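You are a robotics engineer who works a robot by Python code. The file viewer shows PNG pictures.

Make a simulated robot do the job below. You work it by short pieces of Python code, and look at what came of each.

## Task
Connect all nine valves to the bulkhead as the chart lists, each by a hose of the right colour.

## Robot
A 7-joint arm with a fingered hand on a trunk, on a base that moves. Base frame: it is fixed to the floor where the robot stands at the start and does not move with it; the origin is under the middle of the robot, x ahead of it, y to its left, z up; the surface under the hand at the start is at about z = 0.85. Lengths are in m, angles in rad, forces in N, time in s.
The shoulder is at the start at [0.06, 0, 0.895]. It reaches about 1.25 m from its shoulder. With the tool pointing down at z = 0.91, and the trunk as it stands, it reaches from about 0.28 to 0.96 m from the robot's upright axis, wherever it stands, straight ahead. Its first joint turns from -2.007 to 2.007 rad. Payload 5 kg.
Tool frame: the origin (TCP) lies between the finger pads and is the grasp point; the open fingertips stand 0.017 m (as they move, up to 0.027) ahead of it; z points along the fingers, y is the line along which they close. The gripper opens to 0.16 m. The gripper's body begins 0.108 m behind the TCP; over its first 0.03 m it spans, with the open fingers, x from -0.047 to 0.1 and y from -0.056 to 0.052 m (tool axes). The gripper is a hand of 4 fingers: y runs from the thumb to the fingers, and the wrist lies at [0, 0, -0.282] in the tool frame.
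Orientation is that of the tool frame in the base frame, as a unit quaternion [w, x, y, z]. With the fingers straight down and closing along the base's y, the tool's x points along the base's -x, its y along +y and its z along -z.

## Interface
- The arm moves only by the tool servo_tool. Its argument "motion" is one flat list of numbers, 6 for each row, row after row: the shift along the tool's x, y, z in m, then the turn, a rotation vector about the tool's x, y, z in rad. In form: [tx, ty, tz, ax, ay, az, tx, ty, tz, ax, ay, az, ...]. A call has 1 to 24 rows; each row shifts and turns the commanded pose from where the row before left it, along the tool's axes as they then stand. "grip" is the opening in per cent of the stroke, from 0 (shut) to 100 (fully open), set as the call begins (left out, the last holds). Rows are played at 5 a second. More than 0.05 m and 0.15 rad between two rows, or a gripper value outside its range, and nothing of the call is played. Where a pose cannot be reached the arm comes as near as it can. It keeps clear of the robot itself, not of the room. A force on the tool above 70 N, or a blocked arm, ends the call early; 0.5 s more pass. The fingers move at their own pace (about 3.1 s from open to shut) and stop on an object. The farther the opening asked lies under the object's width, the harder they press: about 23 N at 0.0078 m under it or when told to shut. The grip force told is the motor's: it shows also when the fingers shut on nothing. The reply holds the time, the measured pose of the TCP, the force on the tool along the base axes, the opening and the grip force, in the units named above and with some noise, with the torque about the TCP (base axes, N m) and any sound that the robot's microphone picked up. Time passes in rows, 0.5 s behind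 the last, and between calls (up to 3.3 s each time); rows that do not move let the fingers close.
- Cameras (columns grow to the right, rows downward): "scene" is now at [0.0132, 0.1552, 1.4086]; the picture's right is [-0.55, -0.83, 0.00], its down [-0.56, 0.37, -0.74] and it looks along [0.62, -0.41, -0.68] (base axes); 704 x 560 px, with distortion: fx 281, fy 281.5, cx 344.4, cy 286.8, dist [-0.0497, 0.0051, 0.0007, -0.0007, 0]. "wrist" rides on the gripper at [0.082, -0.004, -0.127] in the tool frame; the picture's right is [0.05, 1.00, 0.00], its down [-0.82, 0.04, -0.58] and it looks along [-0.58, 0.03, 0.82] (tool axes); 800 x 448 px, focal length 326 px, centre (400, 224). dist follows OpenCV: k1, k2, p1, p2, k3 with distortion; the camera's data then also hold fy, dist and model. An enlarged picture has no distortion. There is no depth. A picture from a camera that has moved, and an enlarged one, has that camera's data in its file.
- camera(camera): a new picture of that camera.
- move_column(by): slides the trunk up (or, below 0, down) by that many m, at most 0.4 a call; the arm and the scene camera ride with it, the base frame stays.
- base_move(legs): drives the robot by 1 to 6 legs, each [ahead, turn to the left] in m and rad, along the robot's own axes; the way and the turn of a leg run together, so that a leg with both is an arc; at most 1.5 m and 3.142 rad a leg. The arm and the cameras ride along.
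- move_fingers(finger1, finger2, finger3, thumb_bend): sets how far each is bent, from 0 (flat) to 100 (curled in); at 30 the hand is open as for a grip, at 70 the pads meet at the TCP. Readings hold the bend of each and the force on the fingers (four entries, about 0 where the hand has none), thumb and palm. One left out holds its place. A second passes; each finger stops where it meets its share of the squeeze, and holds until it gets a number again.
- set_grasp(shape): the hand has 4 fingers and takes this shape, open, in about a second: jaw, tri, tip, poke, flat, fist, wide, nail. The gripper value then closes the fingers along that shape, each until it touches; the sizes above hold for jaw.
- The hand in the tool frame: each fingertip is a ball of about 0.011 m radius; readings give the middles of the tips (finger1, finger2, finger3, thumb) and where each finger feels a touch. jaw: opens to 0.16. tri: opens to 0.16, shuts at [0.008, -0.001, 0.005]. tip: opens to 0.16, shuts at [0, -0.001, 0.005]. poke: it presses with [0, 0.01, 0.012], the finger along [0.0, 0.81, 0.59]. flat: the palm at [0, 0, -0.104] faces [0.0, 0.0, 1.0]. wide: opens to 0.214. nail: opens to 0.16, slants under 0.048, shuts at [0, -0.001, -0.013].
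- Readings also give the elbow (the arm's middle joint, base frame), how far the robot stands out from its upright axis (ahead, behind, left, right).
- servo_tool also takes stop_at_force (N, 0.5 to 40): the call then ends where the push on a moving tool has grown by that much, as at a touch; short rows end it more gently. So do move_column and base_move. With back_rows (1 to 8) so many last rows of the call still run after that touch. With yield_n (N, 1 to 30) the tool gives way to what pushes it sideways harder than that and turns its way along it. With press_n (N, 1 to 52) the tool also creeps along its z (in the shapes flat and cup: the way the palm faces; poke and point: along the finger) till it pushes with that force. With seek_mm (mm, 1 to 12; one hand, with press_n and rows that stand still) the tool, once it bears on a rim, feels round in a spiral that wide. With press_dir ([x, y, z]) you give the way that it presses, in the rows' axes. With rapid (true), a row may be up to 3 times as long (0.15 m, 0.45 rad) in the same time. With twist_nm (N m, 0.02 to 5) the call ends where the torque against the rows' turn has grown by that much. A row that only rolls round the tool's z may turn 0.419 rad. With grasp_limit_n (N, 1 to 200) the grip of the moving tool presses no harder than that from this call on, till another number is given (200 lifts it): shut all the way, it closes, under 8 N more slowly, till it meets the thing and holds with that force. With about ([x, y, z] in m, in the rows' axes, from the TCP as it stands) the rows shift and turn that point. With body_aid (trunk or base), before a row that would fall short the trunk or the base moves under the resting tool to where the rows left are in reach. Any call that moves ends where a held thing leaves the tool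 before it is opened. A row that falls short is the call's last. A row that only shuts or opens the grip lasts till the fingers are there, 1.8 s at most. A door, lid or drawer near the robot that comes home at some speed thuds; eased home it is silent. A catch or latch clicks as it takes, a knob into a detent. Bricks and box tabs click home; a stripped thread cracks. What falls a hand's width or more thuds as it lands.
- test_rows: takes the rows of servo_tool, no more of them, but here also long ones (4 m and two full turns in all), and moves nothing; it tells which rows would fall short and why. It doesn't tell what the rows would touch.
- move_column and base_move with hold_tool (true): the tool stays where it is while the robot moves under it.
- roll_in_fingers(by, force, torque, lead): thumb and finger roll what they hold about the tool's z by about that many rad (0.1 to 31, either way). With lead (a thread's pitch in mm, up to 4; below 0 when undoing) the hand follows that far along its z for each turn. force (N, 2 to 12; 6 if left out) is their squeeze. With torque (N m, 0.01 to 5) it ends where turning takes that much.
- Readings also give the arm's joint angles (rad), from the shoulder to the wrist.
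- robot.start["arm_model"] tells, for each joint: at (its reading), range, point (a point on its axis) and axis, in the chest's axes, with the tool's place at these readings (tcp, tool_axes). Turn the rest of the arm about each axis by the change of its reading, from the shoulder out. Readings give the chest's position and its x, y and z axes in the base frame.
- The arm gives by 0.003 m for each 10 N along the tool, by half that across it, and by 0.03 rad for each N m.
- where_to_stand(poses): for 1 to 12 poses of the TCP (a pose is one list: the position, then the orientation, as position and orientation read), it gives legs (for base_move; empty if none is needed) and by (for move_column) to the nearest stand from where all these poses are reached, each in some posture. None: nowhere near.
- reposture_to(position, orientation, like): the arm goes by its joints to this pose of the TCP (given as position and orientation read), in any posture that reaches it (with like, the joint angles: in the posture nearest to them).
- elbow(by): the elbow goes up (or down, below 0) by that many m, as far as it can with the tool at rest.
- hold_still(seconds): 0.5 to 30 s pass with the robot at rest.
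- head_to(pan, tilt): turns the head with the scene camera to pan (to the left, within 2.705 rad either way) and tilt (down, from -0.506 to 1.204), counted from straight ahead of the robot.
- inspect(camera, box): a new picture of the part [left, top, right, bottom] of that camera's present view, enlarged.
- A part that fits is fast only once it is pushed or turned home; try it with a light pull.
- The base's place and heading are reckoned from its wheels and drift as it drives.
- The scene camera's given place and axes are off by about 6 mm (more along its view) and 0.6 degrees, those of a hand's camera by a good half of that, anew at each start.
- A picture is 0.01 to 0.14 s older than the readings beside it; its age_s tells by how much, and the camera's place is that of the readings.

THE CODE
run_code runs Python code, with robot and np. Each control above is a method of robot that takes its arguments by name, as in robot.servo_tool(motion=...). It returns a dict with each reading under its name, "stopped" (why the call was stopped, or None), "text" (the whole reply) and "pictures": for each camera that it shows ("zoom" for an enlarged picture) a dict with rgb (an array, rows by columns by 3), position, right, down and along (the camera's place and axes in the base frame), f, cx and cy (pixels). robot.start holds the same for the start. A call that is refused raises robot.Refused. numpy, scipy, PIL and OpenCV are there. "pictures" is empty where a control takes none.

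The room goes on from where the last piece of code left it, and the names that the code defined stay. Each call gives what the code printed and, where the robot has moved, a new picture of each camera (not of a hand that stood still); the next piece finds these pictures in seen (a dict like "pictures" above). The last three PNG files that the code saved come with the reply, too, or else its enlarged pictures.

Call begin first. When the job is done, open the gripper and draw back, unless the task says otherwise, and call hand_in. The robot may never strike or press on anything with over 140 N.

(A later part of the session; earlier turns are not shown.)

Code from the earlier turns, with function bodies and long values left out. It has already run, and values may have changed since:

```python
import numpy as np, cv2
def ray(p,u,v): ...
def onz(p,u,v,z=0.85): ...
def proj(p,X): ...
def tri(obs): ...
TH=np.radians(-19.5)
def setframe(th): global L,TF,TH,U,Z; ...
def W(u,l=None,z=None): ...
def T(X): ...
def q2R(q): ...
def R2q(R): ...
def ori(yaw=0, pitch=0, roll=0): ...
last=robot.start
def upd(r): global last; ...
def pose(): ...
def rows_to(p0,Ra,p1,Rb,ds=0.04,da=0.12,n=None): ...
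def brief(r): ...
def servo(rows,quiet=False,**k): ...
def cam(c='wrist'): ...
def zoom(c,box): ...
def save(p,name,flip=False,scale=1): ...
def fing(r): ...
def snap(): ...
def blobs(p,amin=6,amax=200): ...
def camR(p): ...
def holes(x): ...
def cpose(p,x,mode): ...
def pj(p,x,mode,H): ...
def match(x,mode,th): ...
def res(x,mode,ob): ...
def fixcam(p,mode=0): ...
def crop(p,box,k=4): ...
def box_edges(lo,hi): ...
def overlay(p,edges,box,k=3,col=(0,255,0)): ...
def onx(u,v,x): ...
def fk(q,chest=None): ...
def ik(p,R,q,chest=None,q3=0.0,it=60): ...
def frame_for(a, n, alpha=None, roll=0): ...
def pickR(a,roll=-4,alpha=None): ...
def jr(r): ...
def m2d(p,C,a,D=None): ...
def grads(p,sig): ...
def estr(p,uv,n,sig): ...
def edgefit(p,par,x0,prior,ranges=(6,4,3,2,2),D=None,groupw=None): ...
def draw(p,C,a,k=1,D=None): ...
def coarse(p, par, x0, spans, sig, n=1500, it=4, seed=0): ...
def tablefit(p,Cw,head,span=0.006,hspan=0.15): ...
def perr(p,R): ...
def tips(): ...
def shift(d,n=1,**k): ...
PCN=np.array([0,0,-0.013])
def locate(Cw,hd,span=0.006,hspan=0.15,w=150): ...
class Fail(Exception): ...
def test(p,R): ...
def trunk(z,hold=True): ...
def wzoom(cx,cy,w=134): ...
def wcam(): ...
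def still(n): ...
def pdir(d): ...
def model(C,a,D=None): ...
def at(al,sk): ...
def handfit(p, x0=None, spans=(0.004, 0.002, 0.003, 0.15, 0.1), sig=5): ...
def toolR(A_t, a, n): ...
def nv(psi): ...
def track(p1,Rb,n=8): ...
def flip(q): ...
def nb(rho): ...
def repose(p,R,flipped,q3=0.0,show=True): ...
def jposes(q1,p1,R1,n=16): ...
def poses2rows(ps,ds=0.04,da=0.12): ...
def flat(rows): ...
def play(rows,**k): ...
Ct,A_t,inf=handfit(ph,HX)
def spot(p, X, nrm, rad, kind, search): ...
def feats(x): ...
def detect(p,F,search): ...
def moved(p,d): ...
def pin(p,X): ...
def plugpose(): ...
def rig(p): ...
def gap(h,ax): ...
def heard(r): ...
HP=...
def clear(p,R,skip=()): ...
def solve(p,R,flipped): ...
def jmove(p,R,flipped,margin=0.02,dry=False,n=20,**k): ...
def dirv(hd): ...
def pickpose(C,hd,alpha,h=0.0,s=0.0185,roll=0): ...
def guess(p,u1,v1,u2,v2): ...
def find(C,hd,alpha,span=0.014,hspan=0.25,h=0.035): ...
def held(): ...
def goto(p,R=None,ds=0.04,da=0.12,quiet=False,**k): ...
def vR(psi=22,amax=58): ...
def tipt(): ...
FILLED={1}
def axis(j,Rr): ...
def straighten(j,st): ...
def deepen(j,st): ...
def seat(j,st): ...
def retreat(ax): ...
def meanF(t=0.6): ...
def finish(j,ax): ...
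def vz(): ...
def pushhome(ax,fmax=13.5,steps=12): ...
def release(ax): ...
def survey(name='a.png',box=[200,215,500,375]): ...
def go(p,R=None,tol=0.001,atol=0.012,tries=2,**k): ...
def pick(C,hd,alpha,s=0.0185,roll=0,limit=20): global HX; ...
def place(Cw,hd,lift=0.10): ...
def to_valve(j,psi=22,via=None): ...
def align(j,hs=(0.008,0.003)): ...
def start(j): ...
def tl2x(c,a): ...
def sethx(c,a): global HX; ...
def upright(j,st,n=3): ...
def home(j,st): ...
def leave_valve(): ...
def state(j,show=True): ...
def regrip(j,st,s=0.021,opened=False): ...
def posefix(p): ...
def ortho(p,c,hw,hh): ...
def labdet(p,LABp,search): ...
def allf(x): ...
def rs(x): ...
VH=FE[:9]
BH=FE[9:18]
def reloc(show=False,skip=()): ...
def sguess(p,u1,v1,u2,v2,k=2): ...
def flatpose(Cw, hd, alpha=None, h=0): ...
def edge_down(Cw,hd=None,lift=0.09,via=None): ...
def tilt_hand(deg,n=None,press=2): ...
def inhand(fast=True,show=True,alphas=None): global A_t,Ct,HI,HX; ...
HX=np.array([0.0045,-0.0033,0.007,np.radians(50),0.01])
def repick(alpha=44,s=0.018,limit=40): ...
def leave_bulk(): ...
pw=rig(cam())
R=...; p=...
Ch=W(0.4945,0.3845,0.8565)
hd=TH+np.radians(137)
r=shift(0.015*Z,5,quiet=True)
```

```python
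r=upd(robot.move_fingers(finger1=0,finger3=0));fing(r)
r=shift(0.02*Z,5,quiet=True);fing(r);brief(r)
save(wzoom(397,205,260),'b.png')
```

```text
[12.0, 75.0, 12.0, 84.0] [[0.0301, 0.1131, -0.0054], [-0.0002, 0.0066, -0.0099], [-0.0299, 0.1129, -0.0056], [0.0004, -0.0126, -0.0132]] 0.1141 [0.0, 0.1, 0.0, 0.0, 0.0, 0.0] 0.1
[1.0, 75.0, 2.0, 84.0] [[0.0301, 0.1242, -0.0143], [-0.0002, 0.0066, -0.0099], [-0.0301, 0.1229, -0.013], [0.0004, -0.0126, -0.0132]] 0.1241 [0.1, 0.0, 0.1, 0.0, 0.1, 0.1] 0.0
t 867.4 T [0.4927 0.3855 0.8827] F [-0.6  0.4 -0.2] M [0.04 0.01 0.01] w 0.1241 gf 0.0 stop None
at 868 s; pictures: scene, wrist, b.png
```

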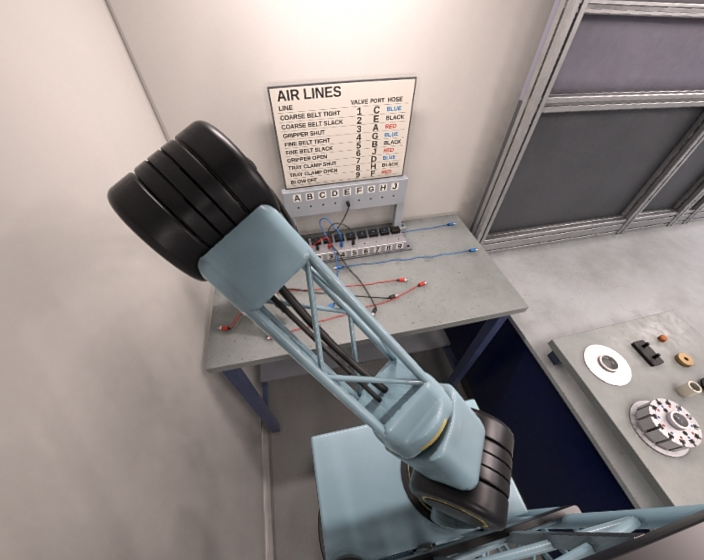

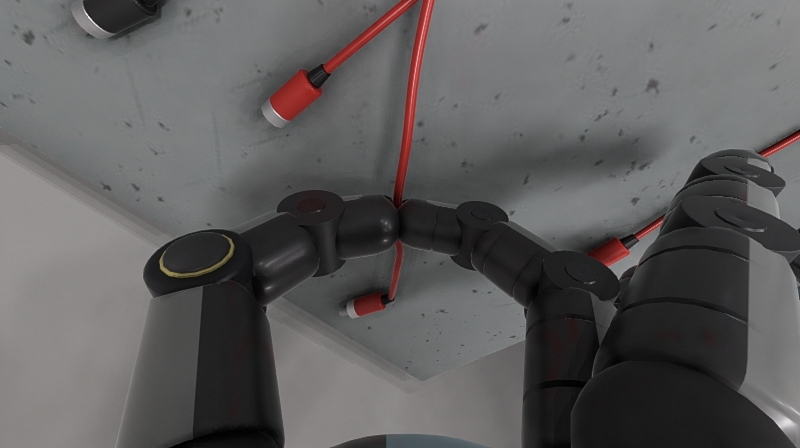

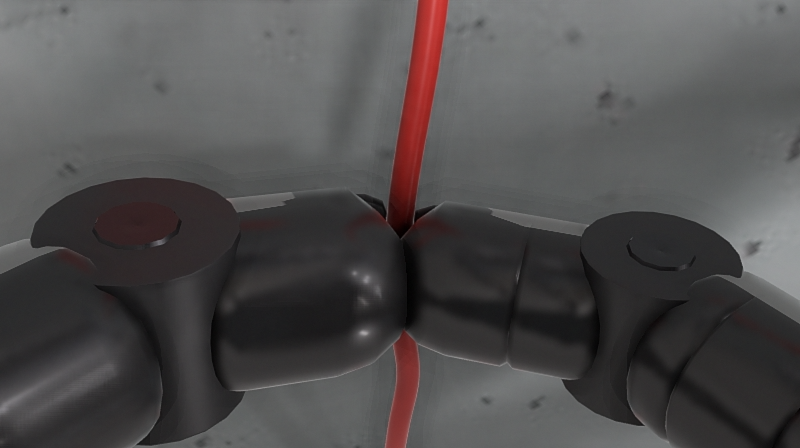

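```python
p0,R=pose()
r=go(W(0.455,0.25,0.885),R,tol=0.004,atol=0.03,ds=0.012,stop_at_force=4);brief(r)
```

```text
t 873.6 T [0.4549 0.2492 0.8872] F [-0.2 -0.3 -0.2] M [ 0.02 -0.    0.03] w 0.1241 gf 0.1 stop None
at 874 s; pictures: scene, wrist
```

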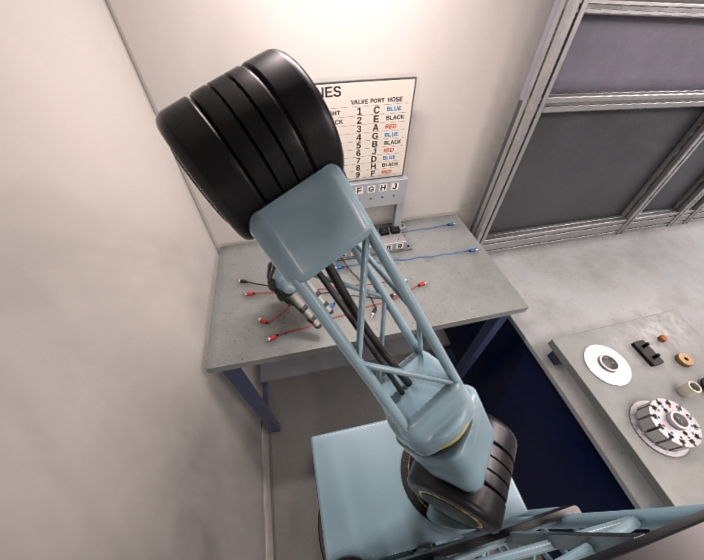

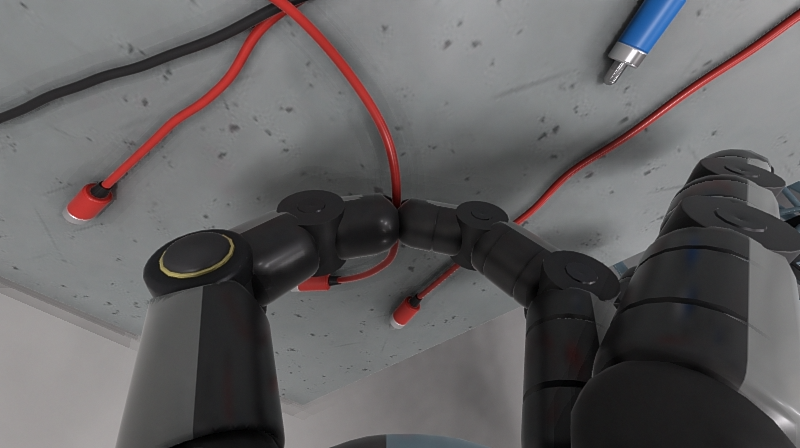

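```python
p0,R=pose()
r=go(W(0.485,0.20,0.885),R,tol=0.004,atol=0.03,ds=0.012,stop_at_force=4)
r=shift(-0.018*Z,4,stop_at_force=3,quiet=True)
r=servo(still(3),grip=16,quiet=True)
r=shift(0.05*Z,4,quiet=True);brief(r)
pw=rig(cam())
```

```text
t 881.8 T [0.4865 0.1999 0.9154] F [-0.2  0.6  0.3] M [-0.03  0.03 -0.01] w 0.0246 gf 0.1 stop None
at 883 s; pictures: scene, wrist
```

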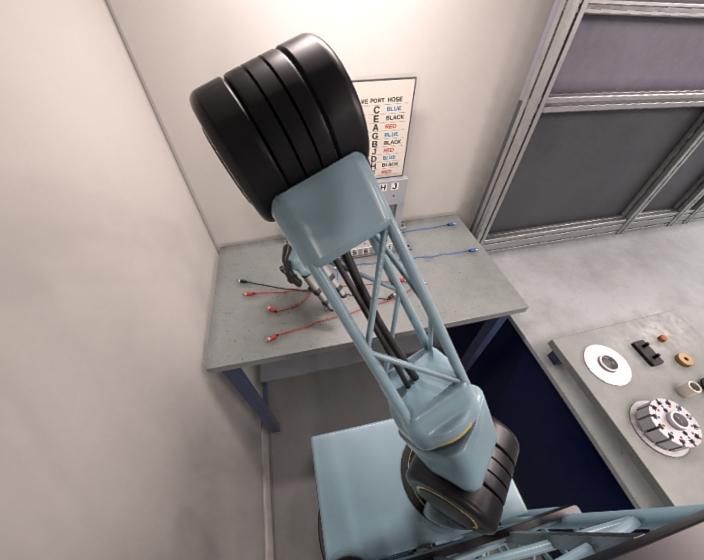

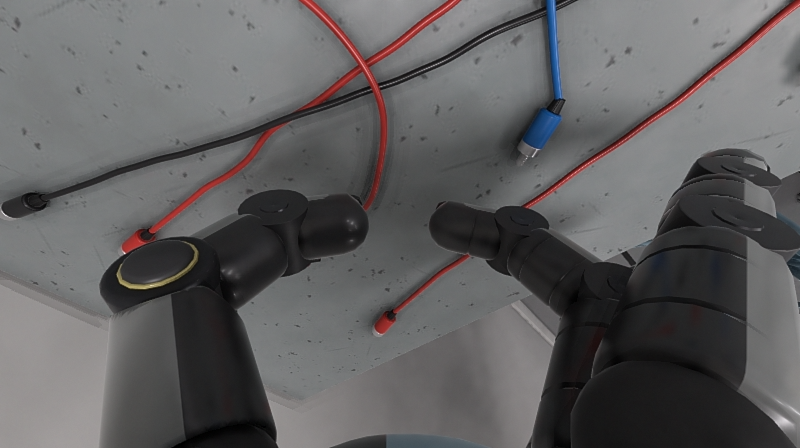

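```python
sv=survey('c.png')
```

```text
at 887 s; pictures: c.png
```

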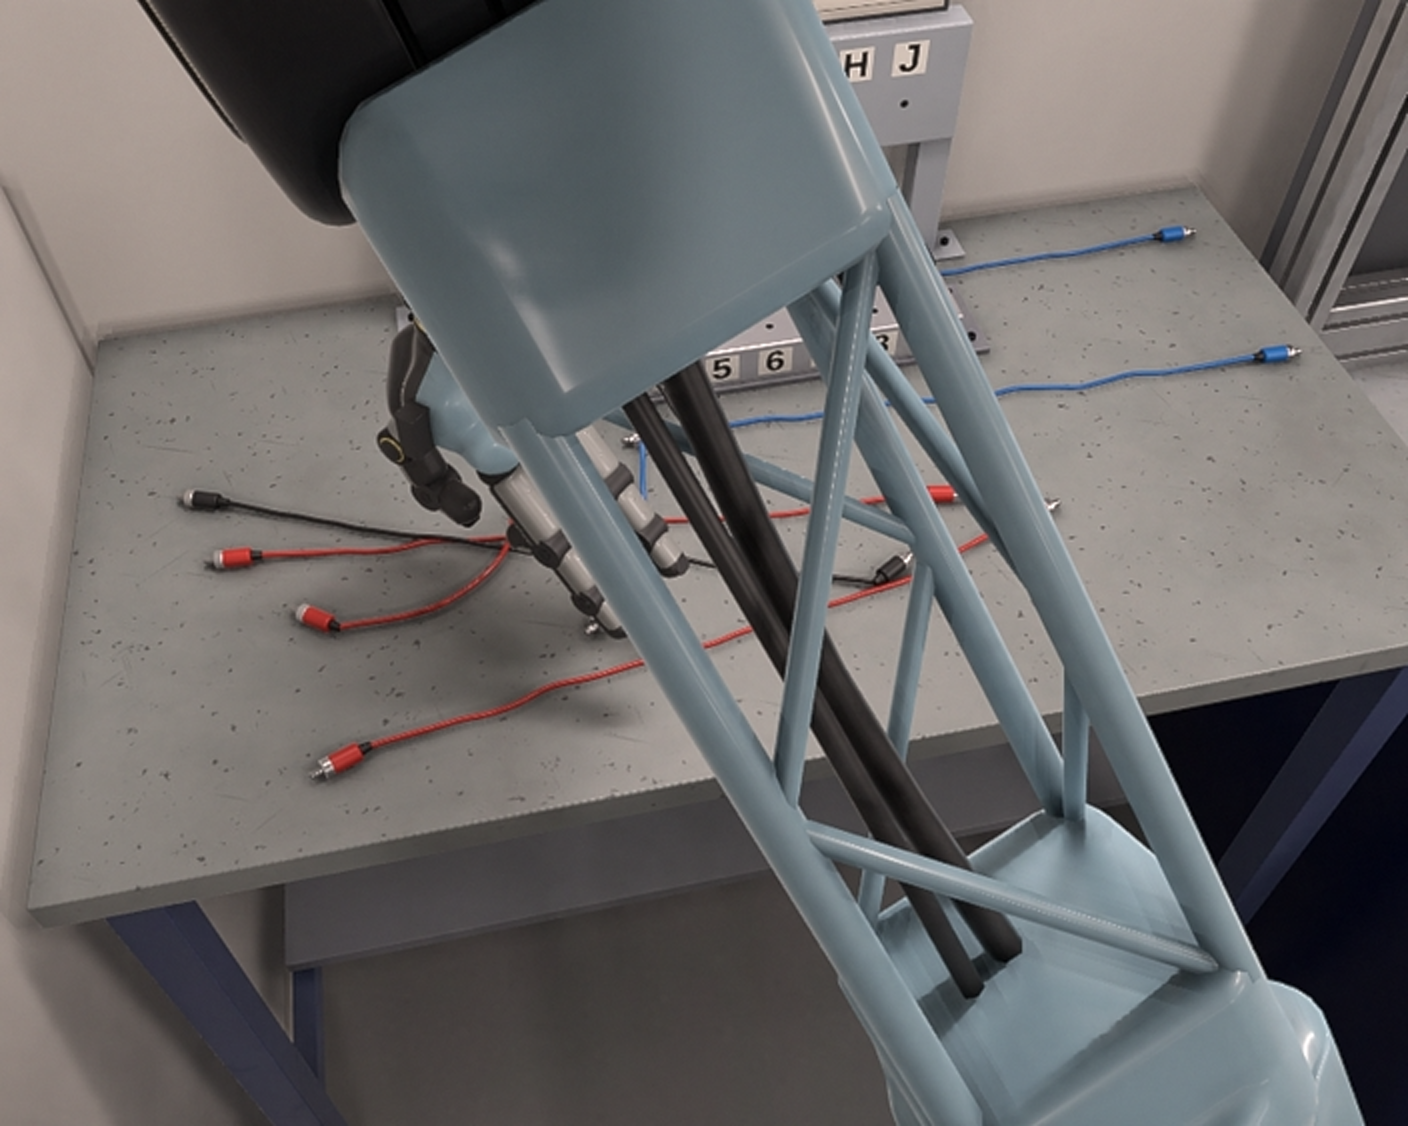

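```python
C,hd=sguess(sv,299,611,331,622)
p,R=pickpose(C,hd,76,0.10,0.0165);print(clear(*pickpose(C,hd,76,0,0.0165),skip=('table',)),solve(p,R,False).round(2))
p0,R0=pose();go(p0+W(-0.02,0.03,0.08),R0,tol=0.005,atol=0.04)
jmove(p,R,False,dry=True)
r=jmove(p,R,False,margin=0.03);jr(r)
C,hd=find(C,hd,76,0.016,0.3)
```

```text
guess [0.4891 0.3456 0.8565] 57
(0.0623, 'plate', 6) [-0.49  0.43  0.    1.96  0.23  0.55  0.88]
[-0.49  0.43  0.    1.96  0.23  0.55  0.88] (0.0923, 'table', 7) 20
[0.466 0.229 0.996]
[0.471 0.245 0.98 ]
[0.475 0.264 0.966]
[0.479 0.285 0.957]
[0.481 0.308 0.952]
[0.483 0.333 0.951]
  q [-0.55  0.44 -0.07  1.96  0.29  0.56  0.83] []
found [0.5059 0.3347 0.8523] 52.2 0.16
Traceback (most recent call last):
  File "code110", line 7, in <module>
    C,hd=find(C,hd,76,0.016,0.3)
         ~~~~^^^^^^^^^^^^^^^^^^^
  File "code50", line 6, in find
    if inf['inl']<0.45:raise Fail('plug not found')
                       ^^^^^^^^^^^^^^^^^^^^^^^^^^^^
Fail: plug not found
at 898 s; pictures: scene, wrist, a.png
```

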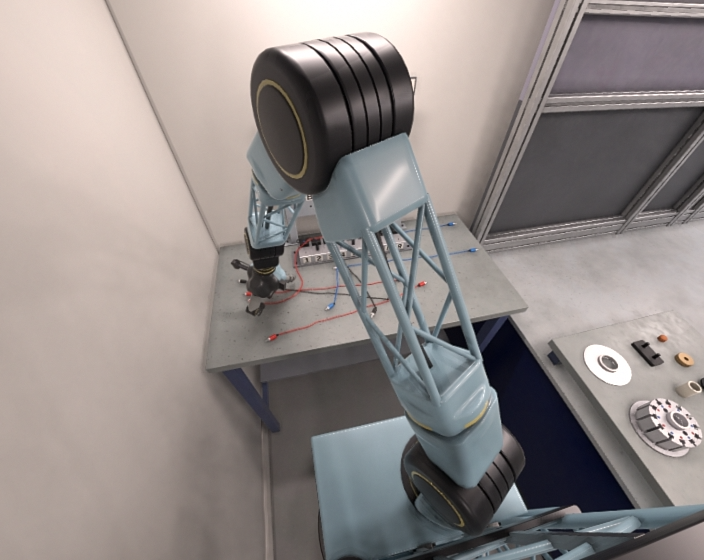

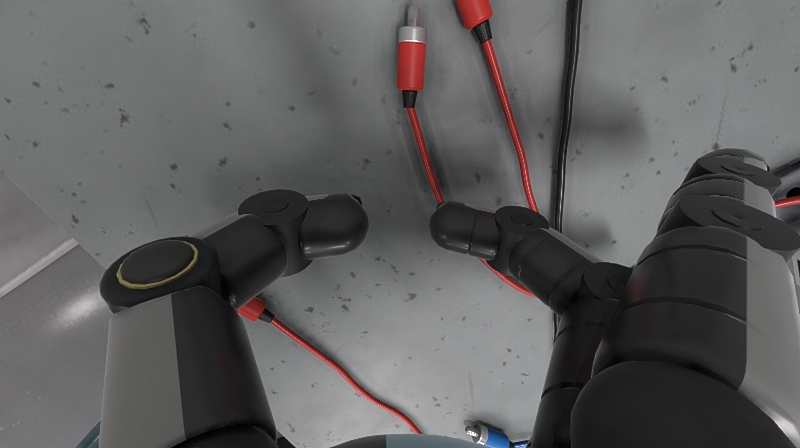

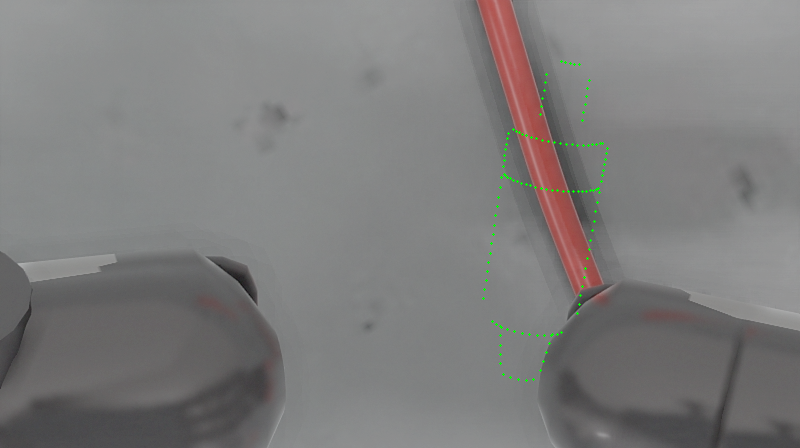

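```python
pw=rig(cam());print(T(guess(pw,412,27,410,88)[0]))
upd(robot.hold_still(seconds=4));pw2=rig(cam());save(np.vstack([pw['rgb'],pw2['rgb']]),'a.png')
```

```text
[0.5281 0.3969 0.8565]
at 902 s; pictures: scene, wrist, a.png
```

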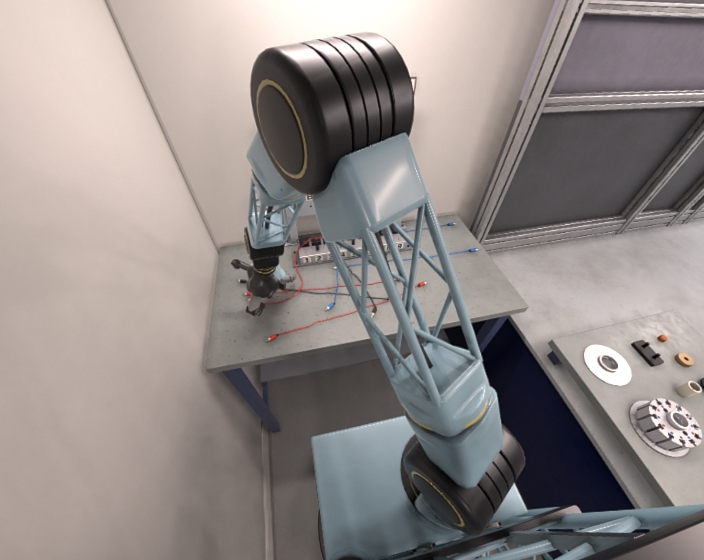

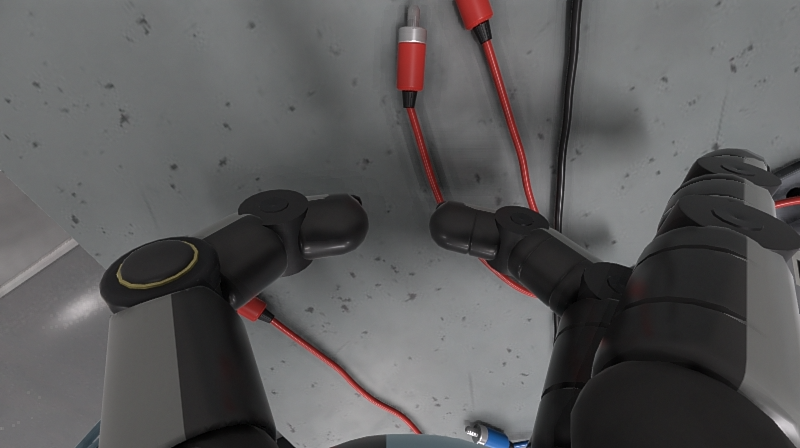

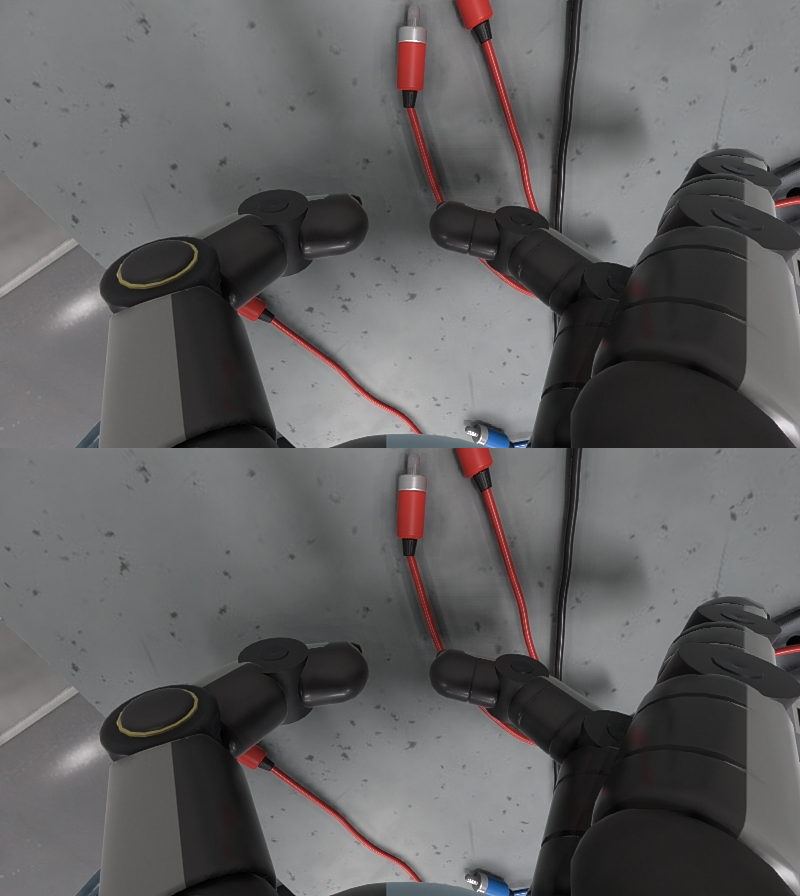

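```python
C,hd=guess(pw2,412,27,410,88);print(clear(*pickpose(C,hd,76,0,0.0165),skip=('table',)))
C,hd=find(C,hd,76,0.008,0.2)
C,hd=pick(C,hd,76,s=0.0165,roll=-1,limit=40)
```

```text
(0.0587, 'plate', 7)
found [0.5283 0.3969 0.8579] 56.6 0.95
touch: tips z [0.8728 0.8638 0.859  0.8642] [0.0, 0.1, 1.9, 0.1, 0.0, 0.0]
[15.0, 74.0, 7.0, 59.0] [[0.0303, 0.1077, -0.0013], [0.0003, 0.0109, -0.0125], [-0.0294, 0.1185, -0.0088], [0.0005, -0.0164, -0.0139]] 0.0046 [0.0, 4.0, 4.2, 0.1, 3.7, 0.0] 5.5
[1.0, 74.0, 3.0, 59.0] [[0.0301, 0.1253, -0.0144], [0.0006, 0.0109, -0.0119], [-0.0296, 0.1238, -0.015], [0.0005, -0.0164, -0.0139]] 0.1303 [0.0, 9.1, 0.0, 0.0, 9.0, 0.1] 9.0
hand [ 3.54 -3.31 11.01] [72.8 -0.1] 0.41
at 917 s; pictures: scene, wrist, a.png, b.png
```

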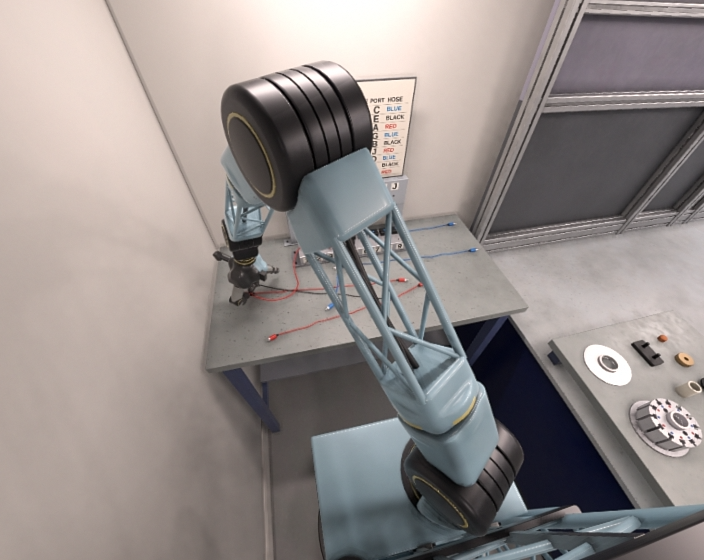

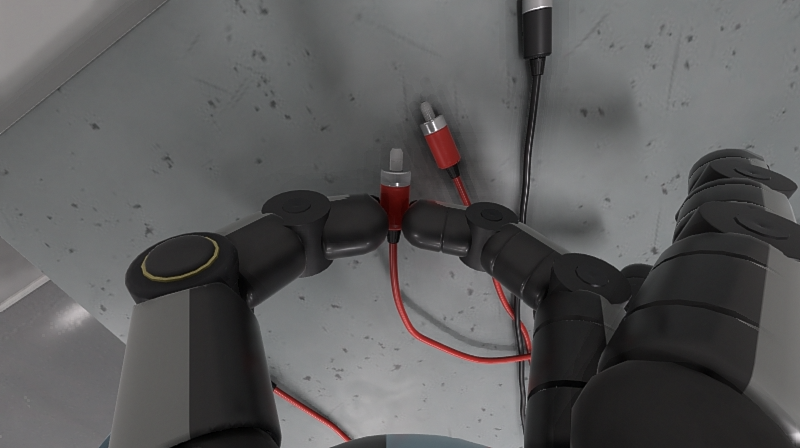

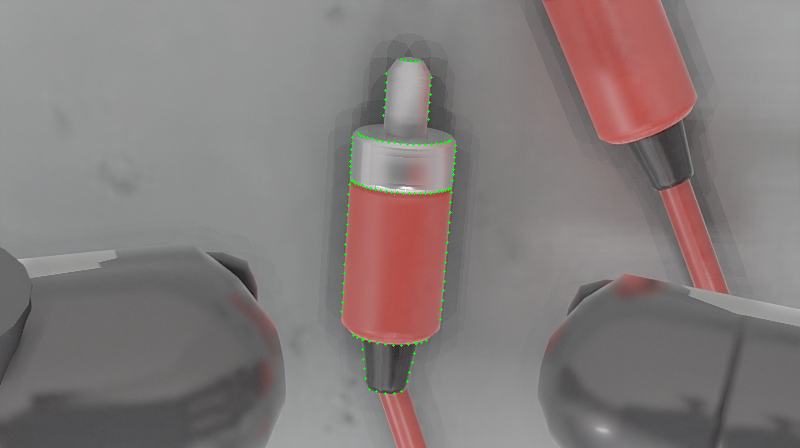

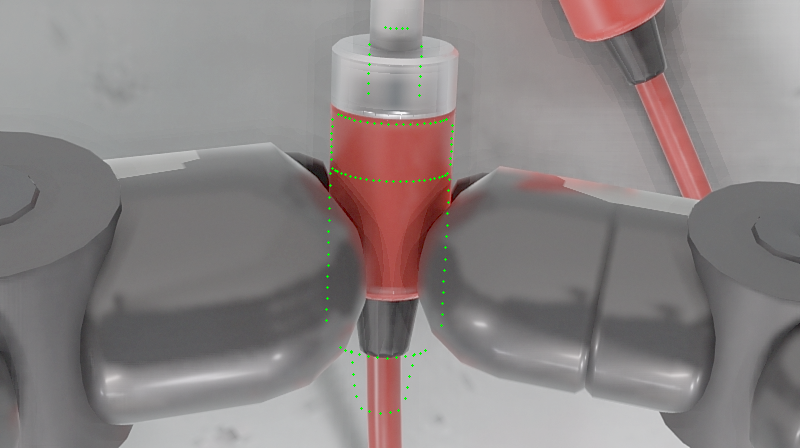

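```python
def refit(ds=(-0.006,-0.003,0,0.003,0.006)):
    global HX,Ct,A_t,HI
    p=wzoom(397,200,210);c=[]
    for d in ds:
        x=tl2x(Ct+d*A_t,A_t);c.append(handfit(p,x,(0.002,0.0012,0.002,0.12,0.05),3))
    Ct,A_t,HI=max(c,key=lambda x:x[2]['inl']);HX=HI['x'];save(HI['im'],'b.png')
    print('hand',(HX[:3]*1000).round(2),np.degrees(HX[3:]).round(1),round(HI['inl'],2),'s',round((Ct-PCN)@A_t*1000,1))
refit((0.004,0.006,0.008))
```

```text
hand [ 9.08 -3.28  4.73] [75.9 -0.5] 0.8 s 22.5
at 917 s; pictures: b.png
```

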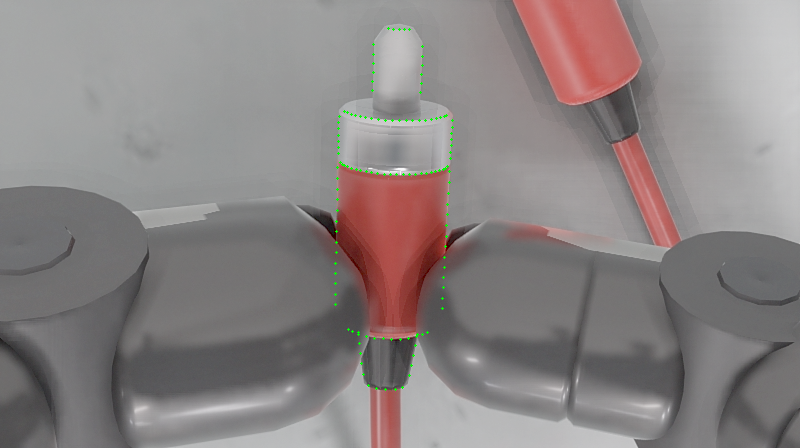

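```python
edge_down(W(0.345,0.07,0),via=(W(0.40,0.22,0),TH+np.radians(180)));jr(last)
save(rig(cam()),'c.png')
```

```text
down at [0.3459 0.0698 0.8586] True [0.0, 9.8, 0.0, 0.0, 9.6, 0.0] [0.8771 0.8664 0.8628 0.8683]
  q [ 0.1   0.46  0.52  2.34 -0.76  0.66 -2.  ] []
at 933 s; pictures: scene, wrist, c.png
```

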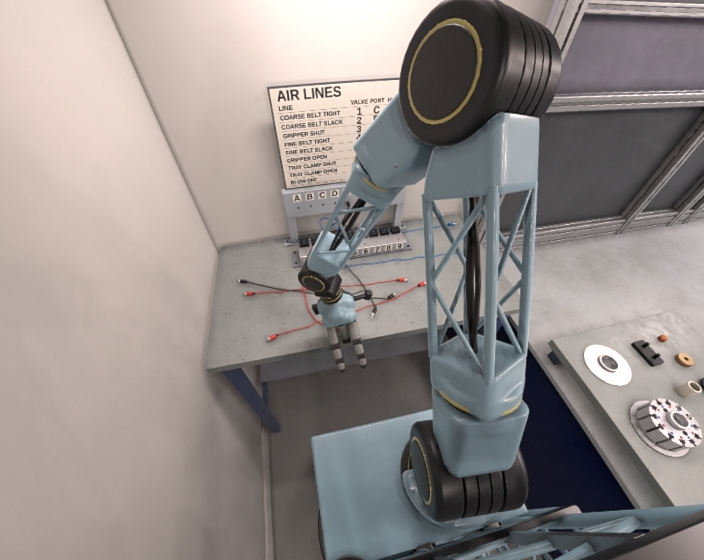

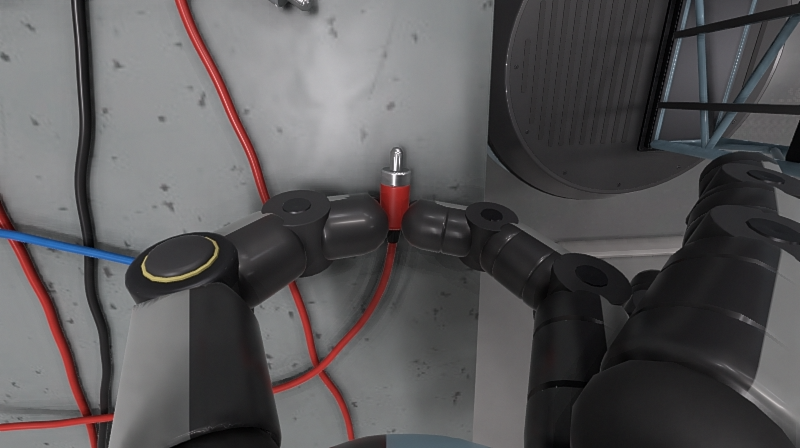

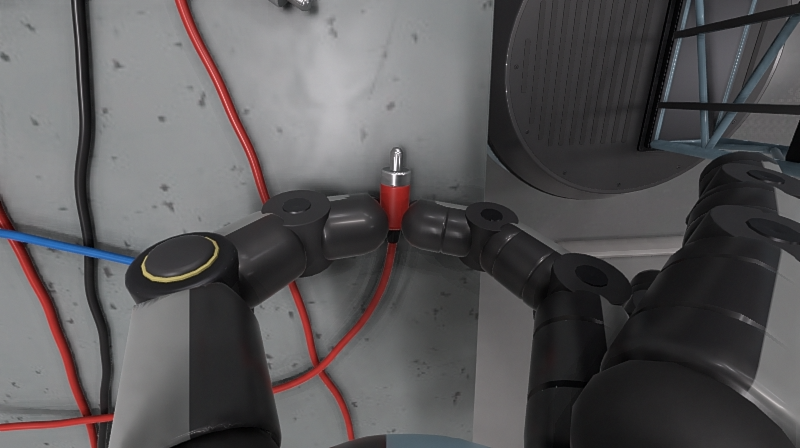

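```python
shift(0.008*Z,2,quiet=True)
go(*flatpose(W(0.352,0.025,0),TH-np.radians(112),None,0.01),tol=0.002,atol=0.02,ds=0.012,stop_at_force=3)
r=shift(-0.02*Z,10,stop_at_force=2,quiet=True);print(r['stopped'] is not None)
i0=rig(cam())['rgb']
r=servo(still(3),grip=13,quiet=True);upd(robot.hold_still(seconds=1.5))
i1=rig(cam())['rgb'];save(np.vstack([i0,i1]),'a.png')
```

```text
True
at 943 s; pictures: scene, wrist, a.png
```

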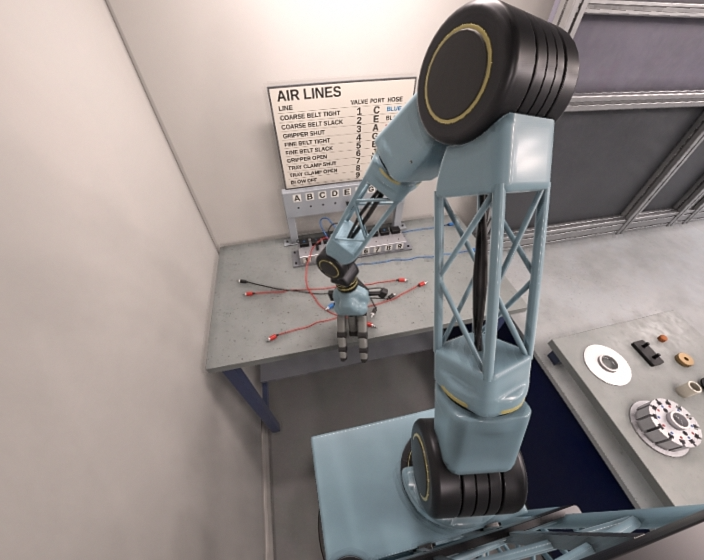

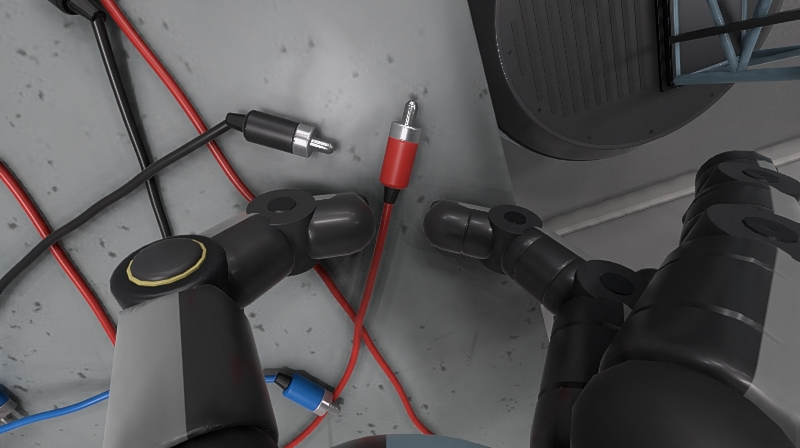

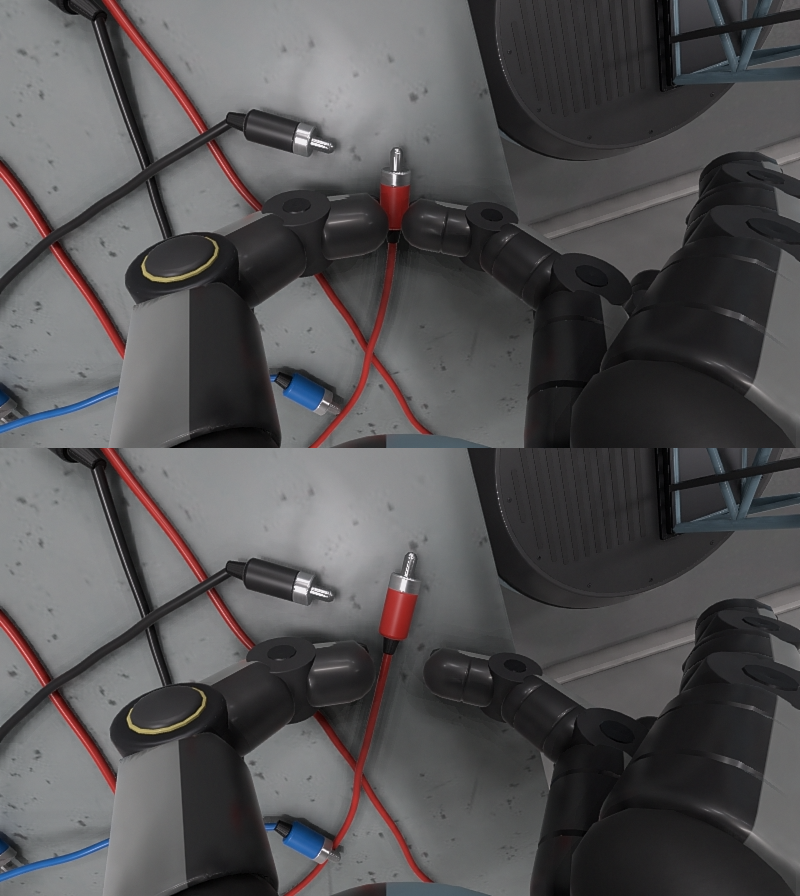

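```python
r=servo(still(2),grip=16,quiet=True)
pw=rig(cam());C,hd=guess(pw,406,126,394,184)
C,hd,inf=locate(C,hd,0.01,0.2,190);print(T(C),np.degrees(hd-TH),inf['inl'])
p0,R=pose();pc=p0+R@(PCN+[0,-0.002,0]);d=C-0.011*dirv(hd)-pc;d[2]=0;print(T(d))
r=shift(0.002*Z,1,quiet=True)
r=shift(d,8,stop_at_force=3,quiet=True);brief(r)
```

```text
[0.3402 0.0092 0.858 ] -123.16213411259437 0.8461538461538461
[-0.0123 -0.0282  0.    ]
t 946.7 T [0.3435 0.0161 0.8553] F [-0.  -0.4 -0.2] M [ 0.03 -0.01  0.02] w 0.0235 gf 0.0 stop None
at 947 s; pictures: scene, wrist, 1104_zoom.png
```

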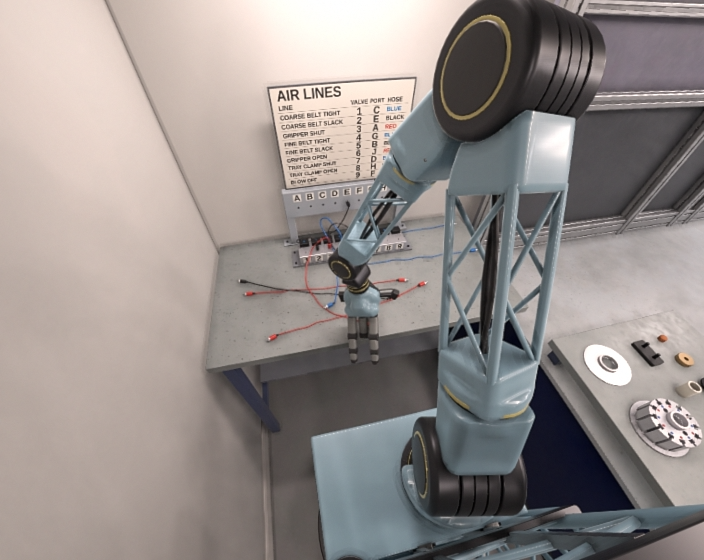

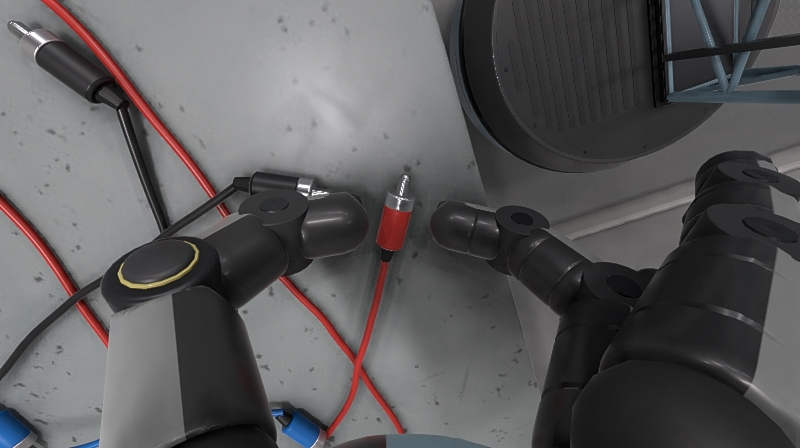

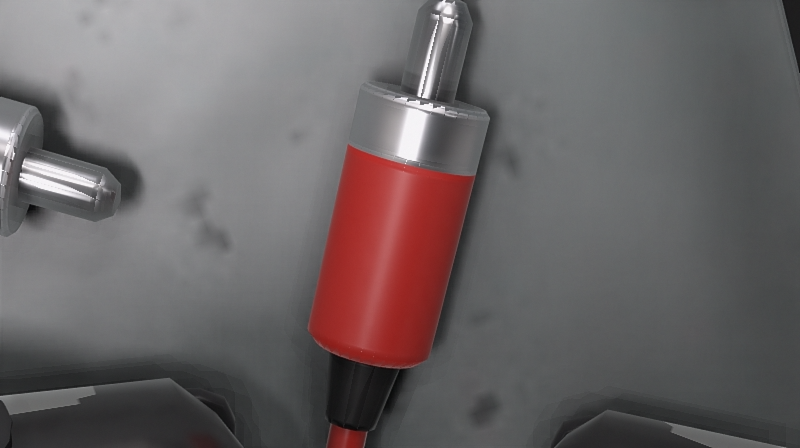

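```python
r=shift(0.014*Z,3,quiet=True)
C,hd=pick(C,hd,44,s=0.0185,limit=40)
```

```text
touch: tips z [0.8863 0.8616 0.8429 0.8632] [0.0, 0.0, 0.1, 0.0, 0.9, 0.1]
[23.0, 74.0, 21.0, 59.0] [[0.0302, 0.1004, 0.0019], [-0.0003, 0.011, -0.0122], [-0.0306, 0.1024, 0.001], [0.0002, -0.0174, -0.014]] 0.0054 [0.0, 4.2, 1.0, 0.0, 4.1, 0.0] 5.2
[2.0, 74.0, 4.0, 59.0] [[0.03, 0.1226, -0.0155], [-0.0005, 0.0118, -0.0118], [-0.0293, 0.1234, -0.0127], [0.0002, -0.0174, -0.014]] 0.1293 [0.1, 9.1, 0.0, 0.0, 9.0, 0.1] 8.8
hand [ 2.57 -2.72  7.89] [48.6 -0.8] 0.72
at 965 s; pictures: scene, wrist, b.png
```

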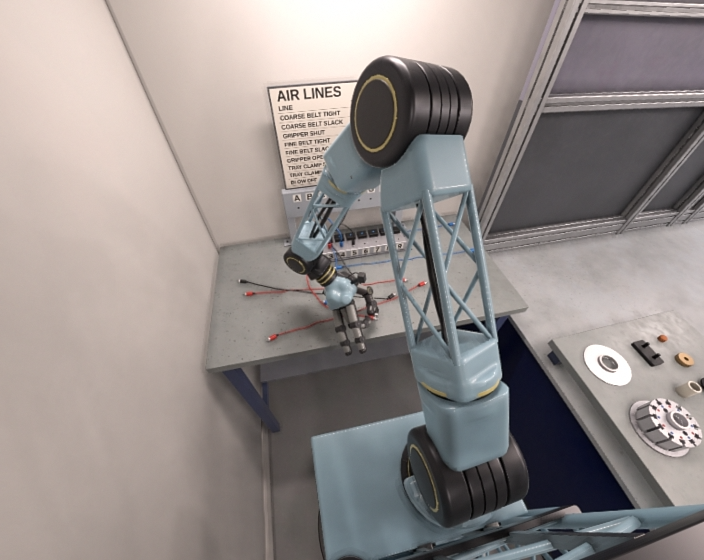

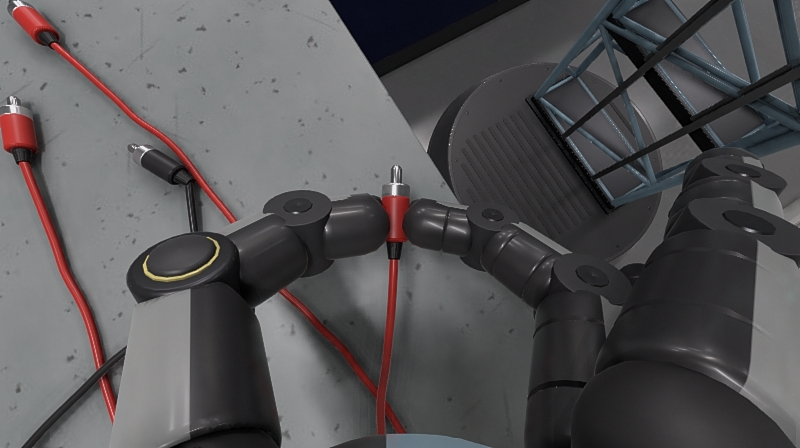

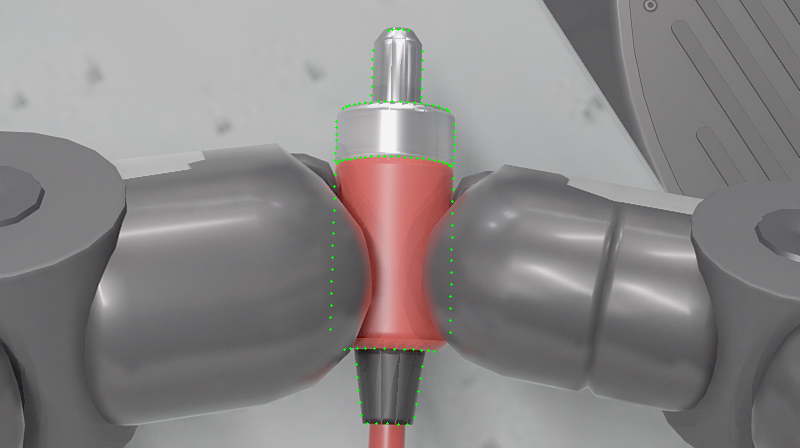

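```python
def bR(rho=55,amax=56):
    al=min(HX[3],np.radians(amax));return toolR(at(al,HX[4]),U,nb(rho))
def to_bulk1(v1=(0.47,-0.02,1.15),v2=(0.60,0.0,1.13)):
    p0,R=pose()
    go(p0+W(0.04,0,0.08),R,tol=0.005,atol=0.04,stop_at_force=5)
    go(W(*v1),R,tol=0.005,atol=0.04,stop_at_force=5)
    r=jmove(W(*v2),bR(),True,margin=0.045);inhand()
def to_bulk2(j,d=0.08,rho=55):
    Rb=bR(rho);b=BH[j-9];print('clear',clear(b+0.009*U-Rb@tipt(),Rb))
    p0,R=pose();t=T(b)
    go(W(0.63,t[1],1.10),Rb,tol=0.005,atol=0.04,stop_at_force=5)
    r=go(b-d*U-Rb@tipt(),Rb,tol=0.002,atol=0.02,stop_at_force=5);jr(r)
def to_bulk3(j,rho=55):
    inhand();Rb=bR(rho);F,Rr,p=reloc(True,FILLED)
    r=go(F[j]-0.025*U-Rb@tipt(),Rb,tol=0.002,atol=0.02,stop_at_force=5)
    return state(j)
to_bulk1((0.49,0.0,1.14));to_bulk2(9)
p=zoom('scene',[250,170,410,298]);save(p,'b.png')
```

```text
Traceback (most recent call last):
  File "code118", line 18, in <module>
    to_bulk1((0.49,0.0,1.14));to_bulk2(9)
    ~~~~~~~~^^^^^^^^^^^^^^^^^
  File "code118", line 8, in to_bulk1
    r=jmove(W(*v2),bR(),True,margin=0.045);inhand()
  File "code47", line 27, in jmove
    if cl[0]<margin:raise Fail('clearance %s'%(cl,))
                    ^^^^^^^^^^^^^^^^^^^^^^^^^^^^^^^^
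Fail: clearance (0.0397, 'chart', 7)
at 978 s; pictures: scene, wrist
```

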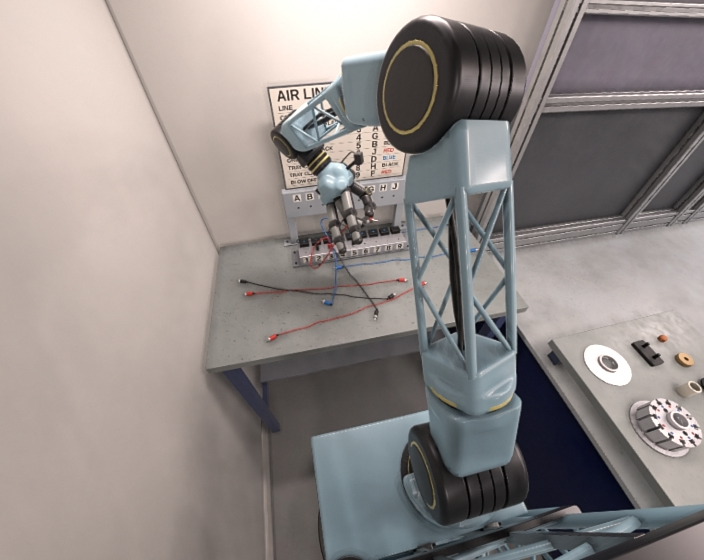

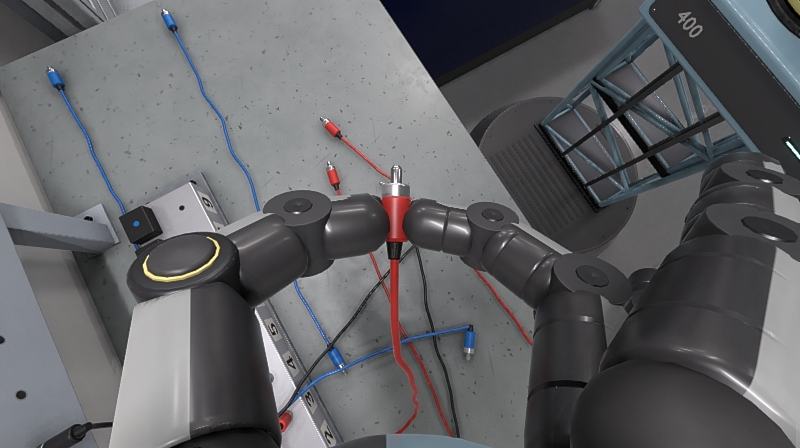

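```python
def to_bulk1(v1=(0.47,-0.02,1.15),v2=(0.60,0.0,1.13),lift=True):
    p0,R=pose()
    if lift:go(p0+W(0.04,0,0.08),R,tol=0.005,atol=0.04,stop_at_force=5)
    go(W(*v1),pickpose(W(0.4,0,0.8565),TH-np.radians(95),44)[1],tol=0.005,atol=0.04,stop_at_force=5)
    r=jmove(W(*v2),bR(),True,margin=0.045);inhand()
to_bulk1(lift=False);to_bulk2(9)
p=zoom('scene',[250,170,410,298]);save(p,'b.png')
```

```text
hand [ 3.04 -2.66  8.37] [53.6 -0.6] 0.76
clear (0.0057, 'panel', 3)
  q [-0.7   0.69 -0.22  1.71  1.9  -1.   -0.49] []
at 1004 s; pictures: scene, wrist, b.png
```

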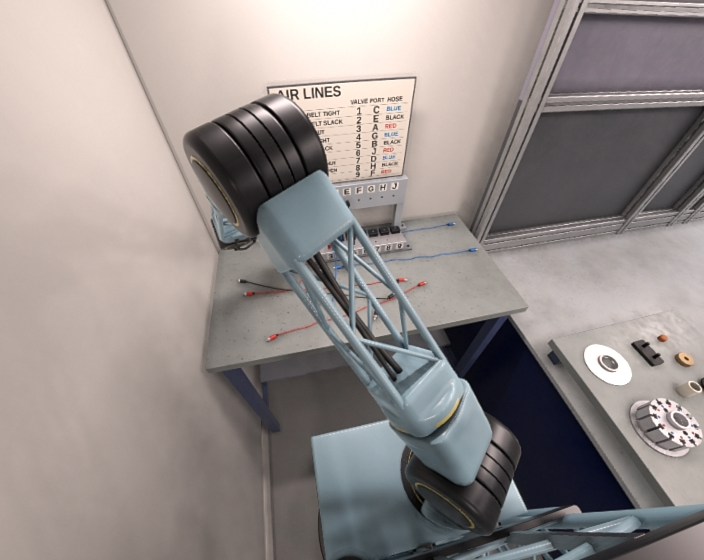

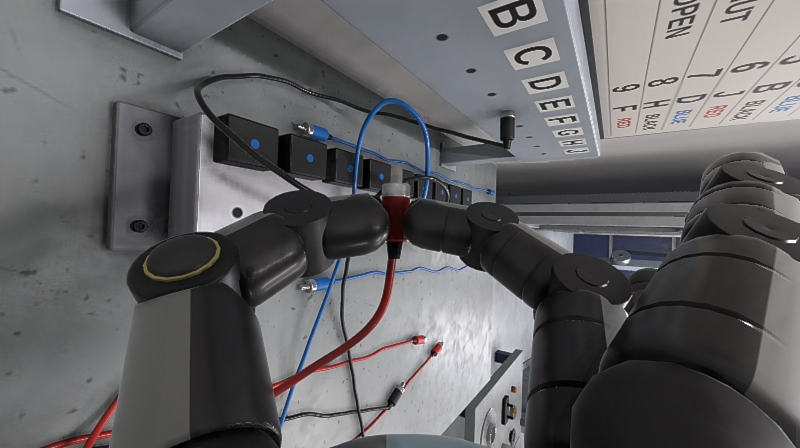

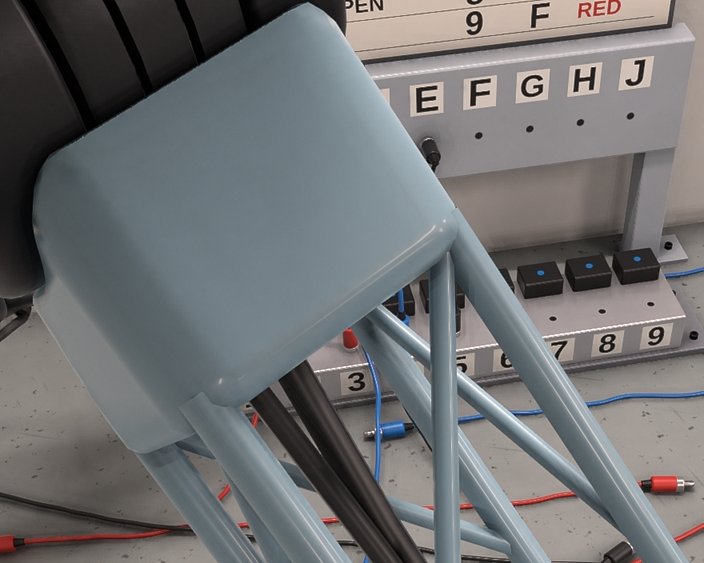

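```python
p0,R=pose()
r=go(W(0.60,0.23,1.06),R,tol=0.004,atol=0.03,stop_at_force=4);brief(r);print(clear(*pose()))
pw=rig(cam());u,v=proj(pw,(VH[0]+VH[1])/2+0.015*Z)[0];print(u,v)
save(wzoom(u,v,330),'a.png')
```

```text
t 1009.0 T [0.5984 0.2287 1.0597] F [ 0.   0.  -0.6] M [ 0.01 -0.01 -0.02] w 0.1314 gf 8.7 stop None
(0.0302, 'wallL', 14)
311.6931662960656 127.76820145938947
at 1009 s; pictures: scene, wrist, a.png
```

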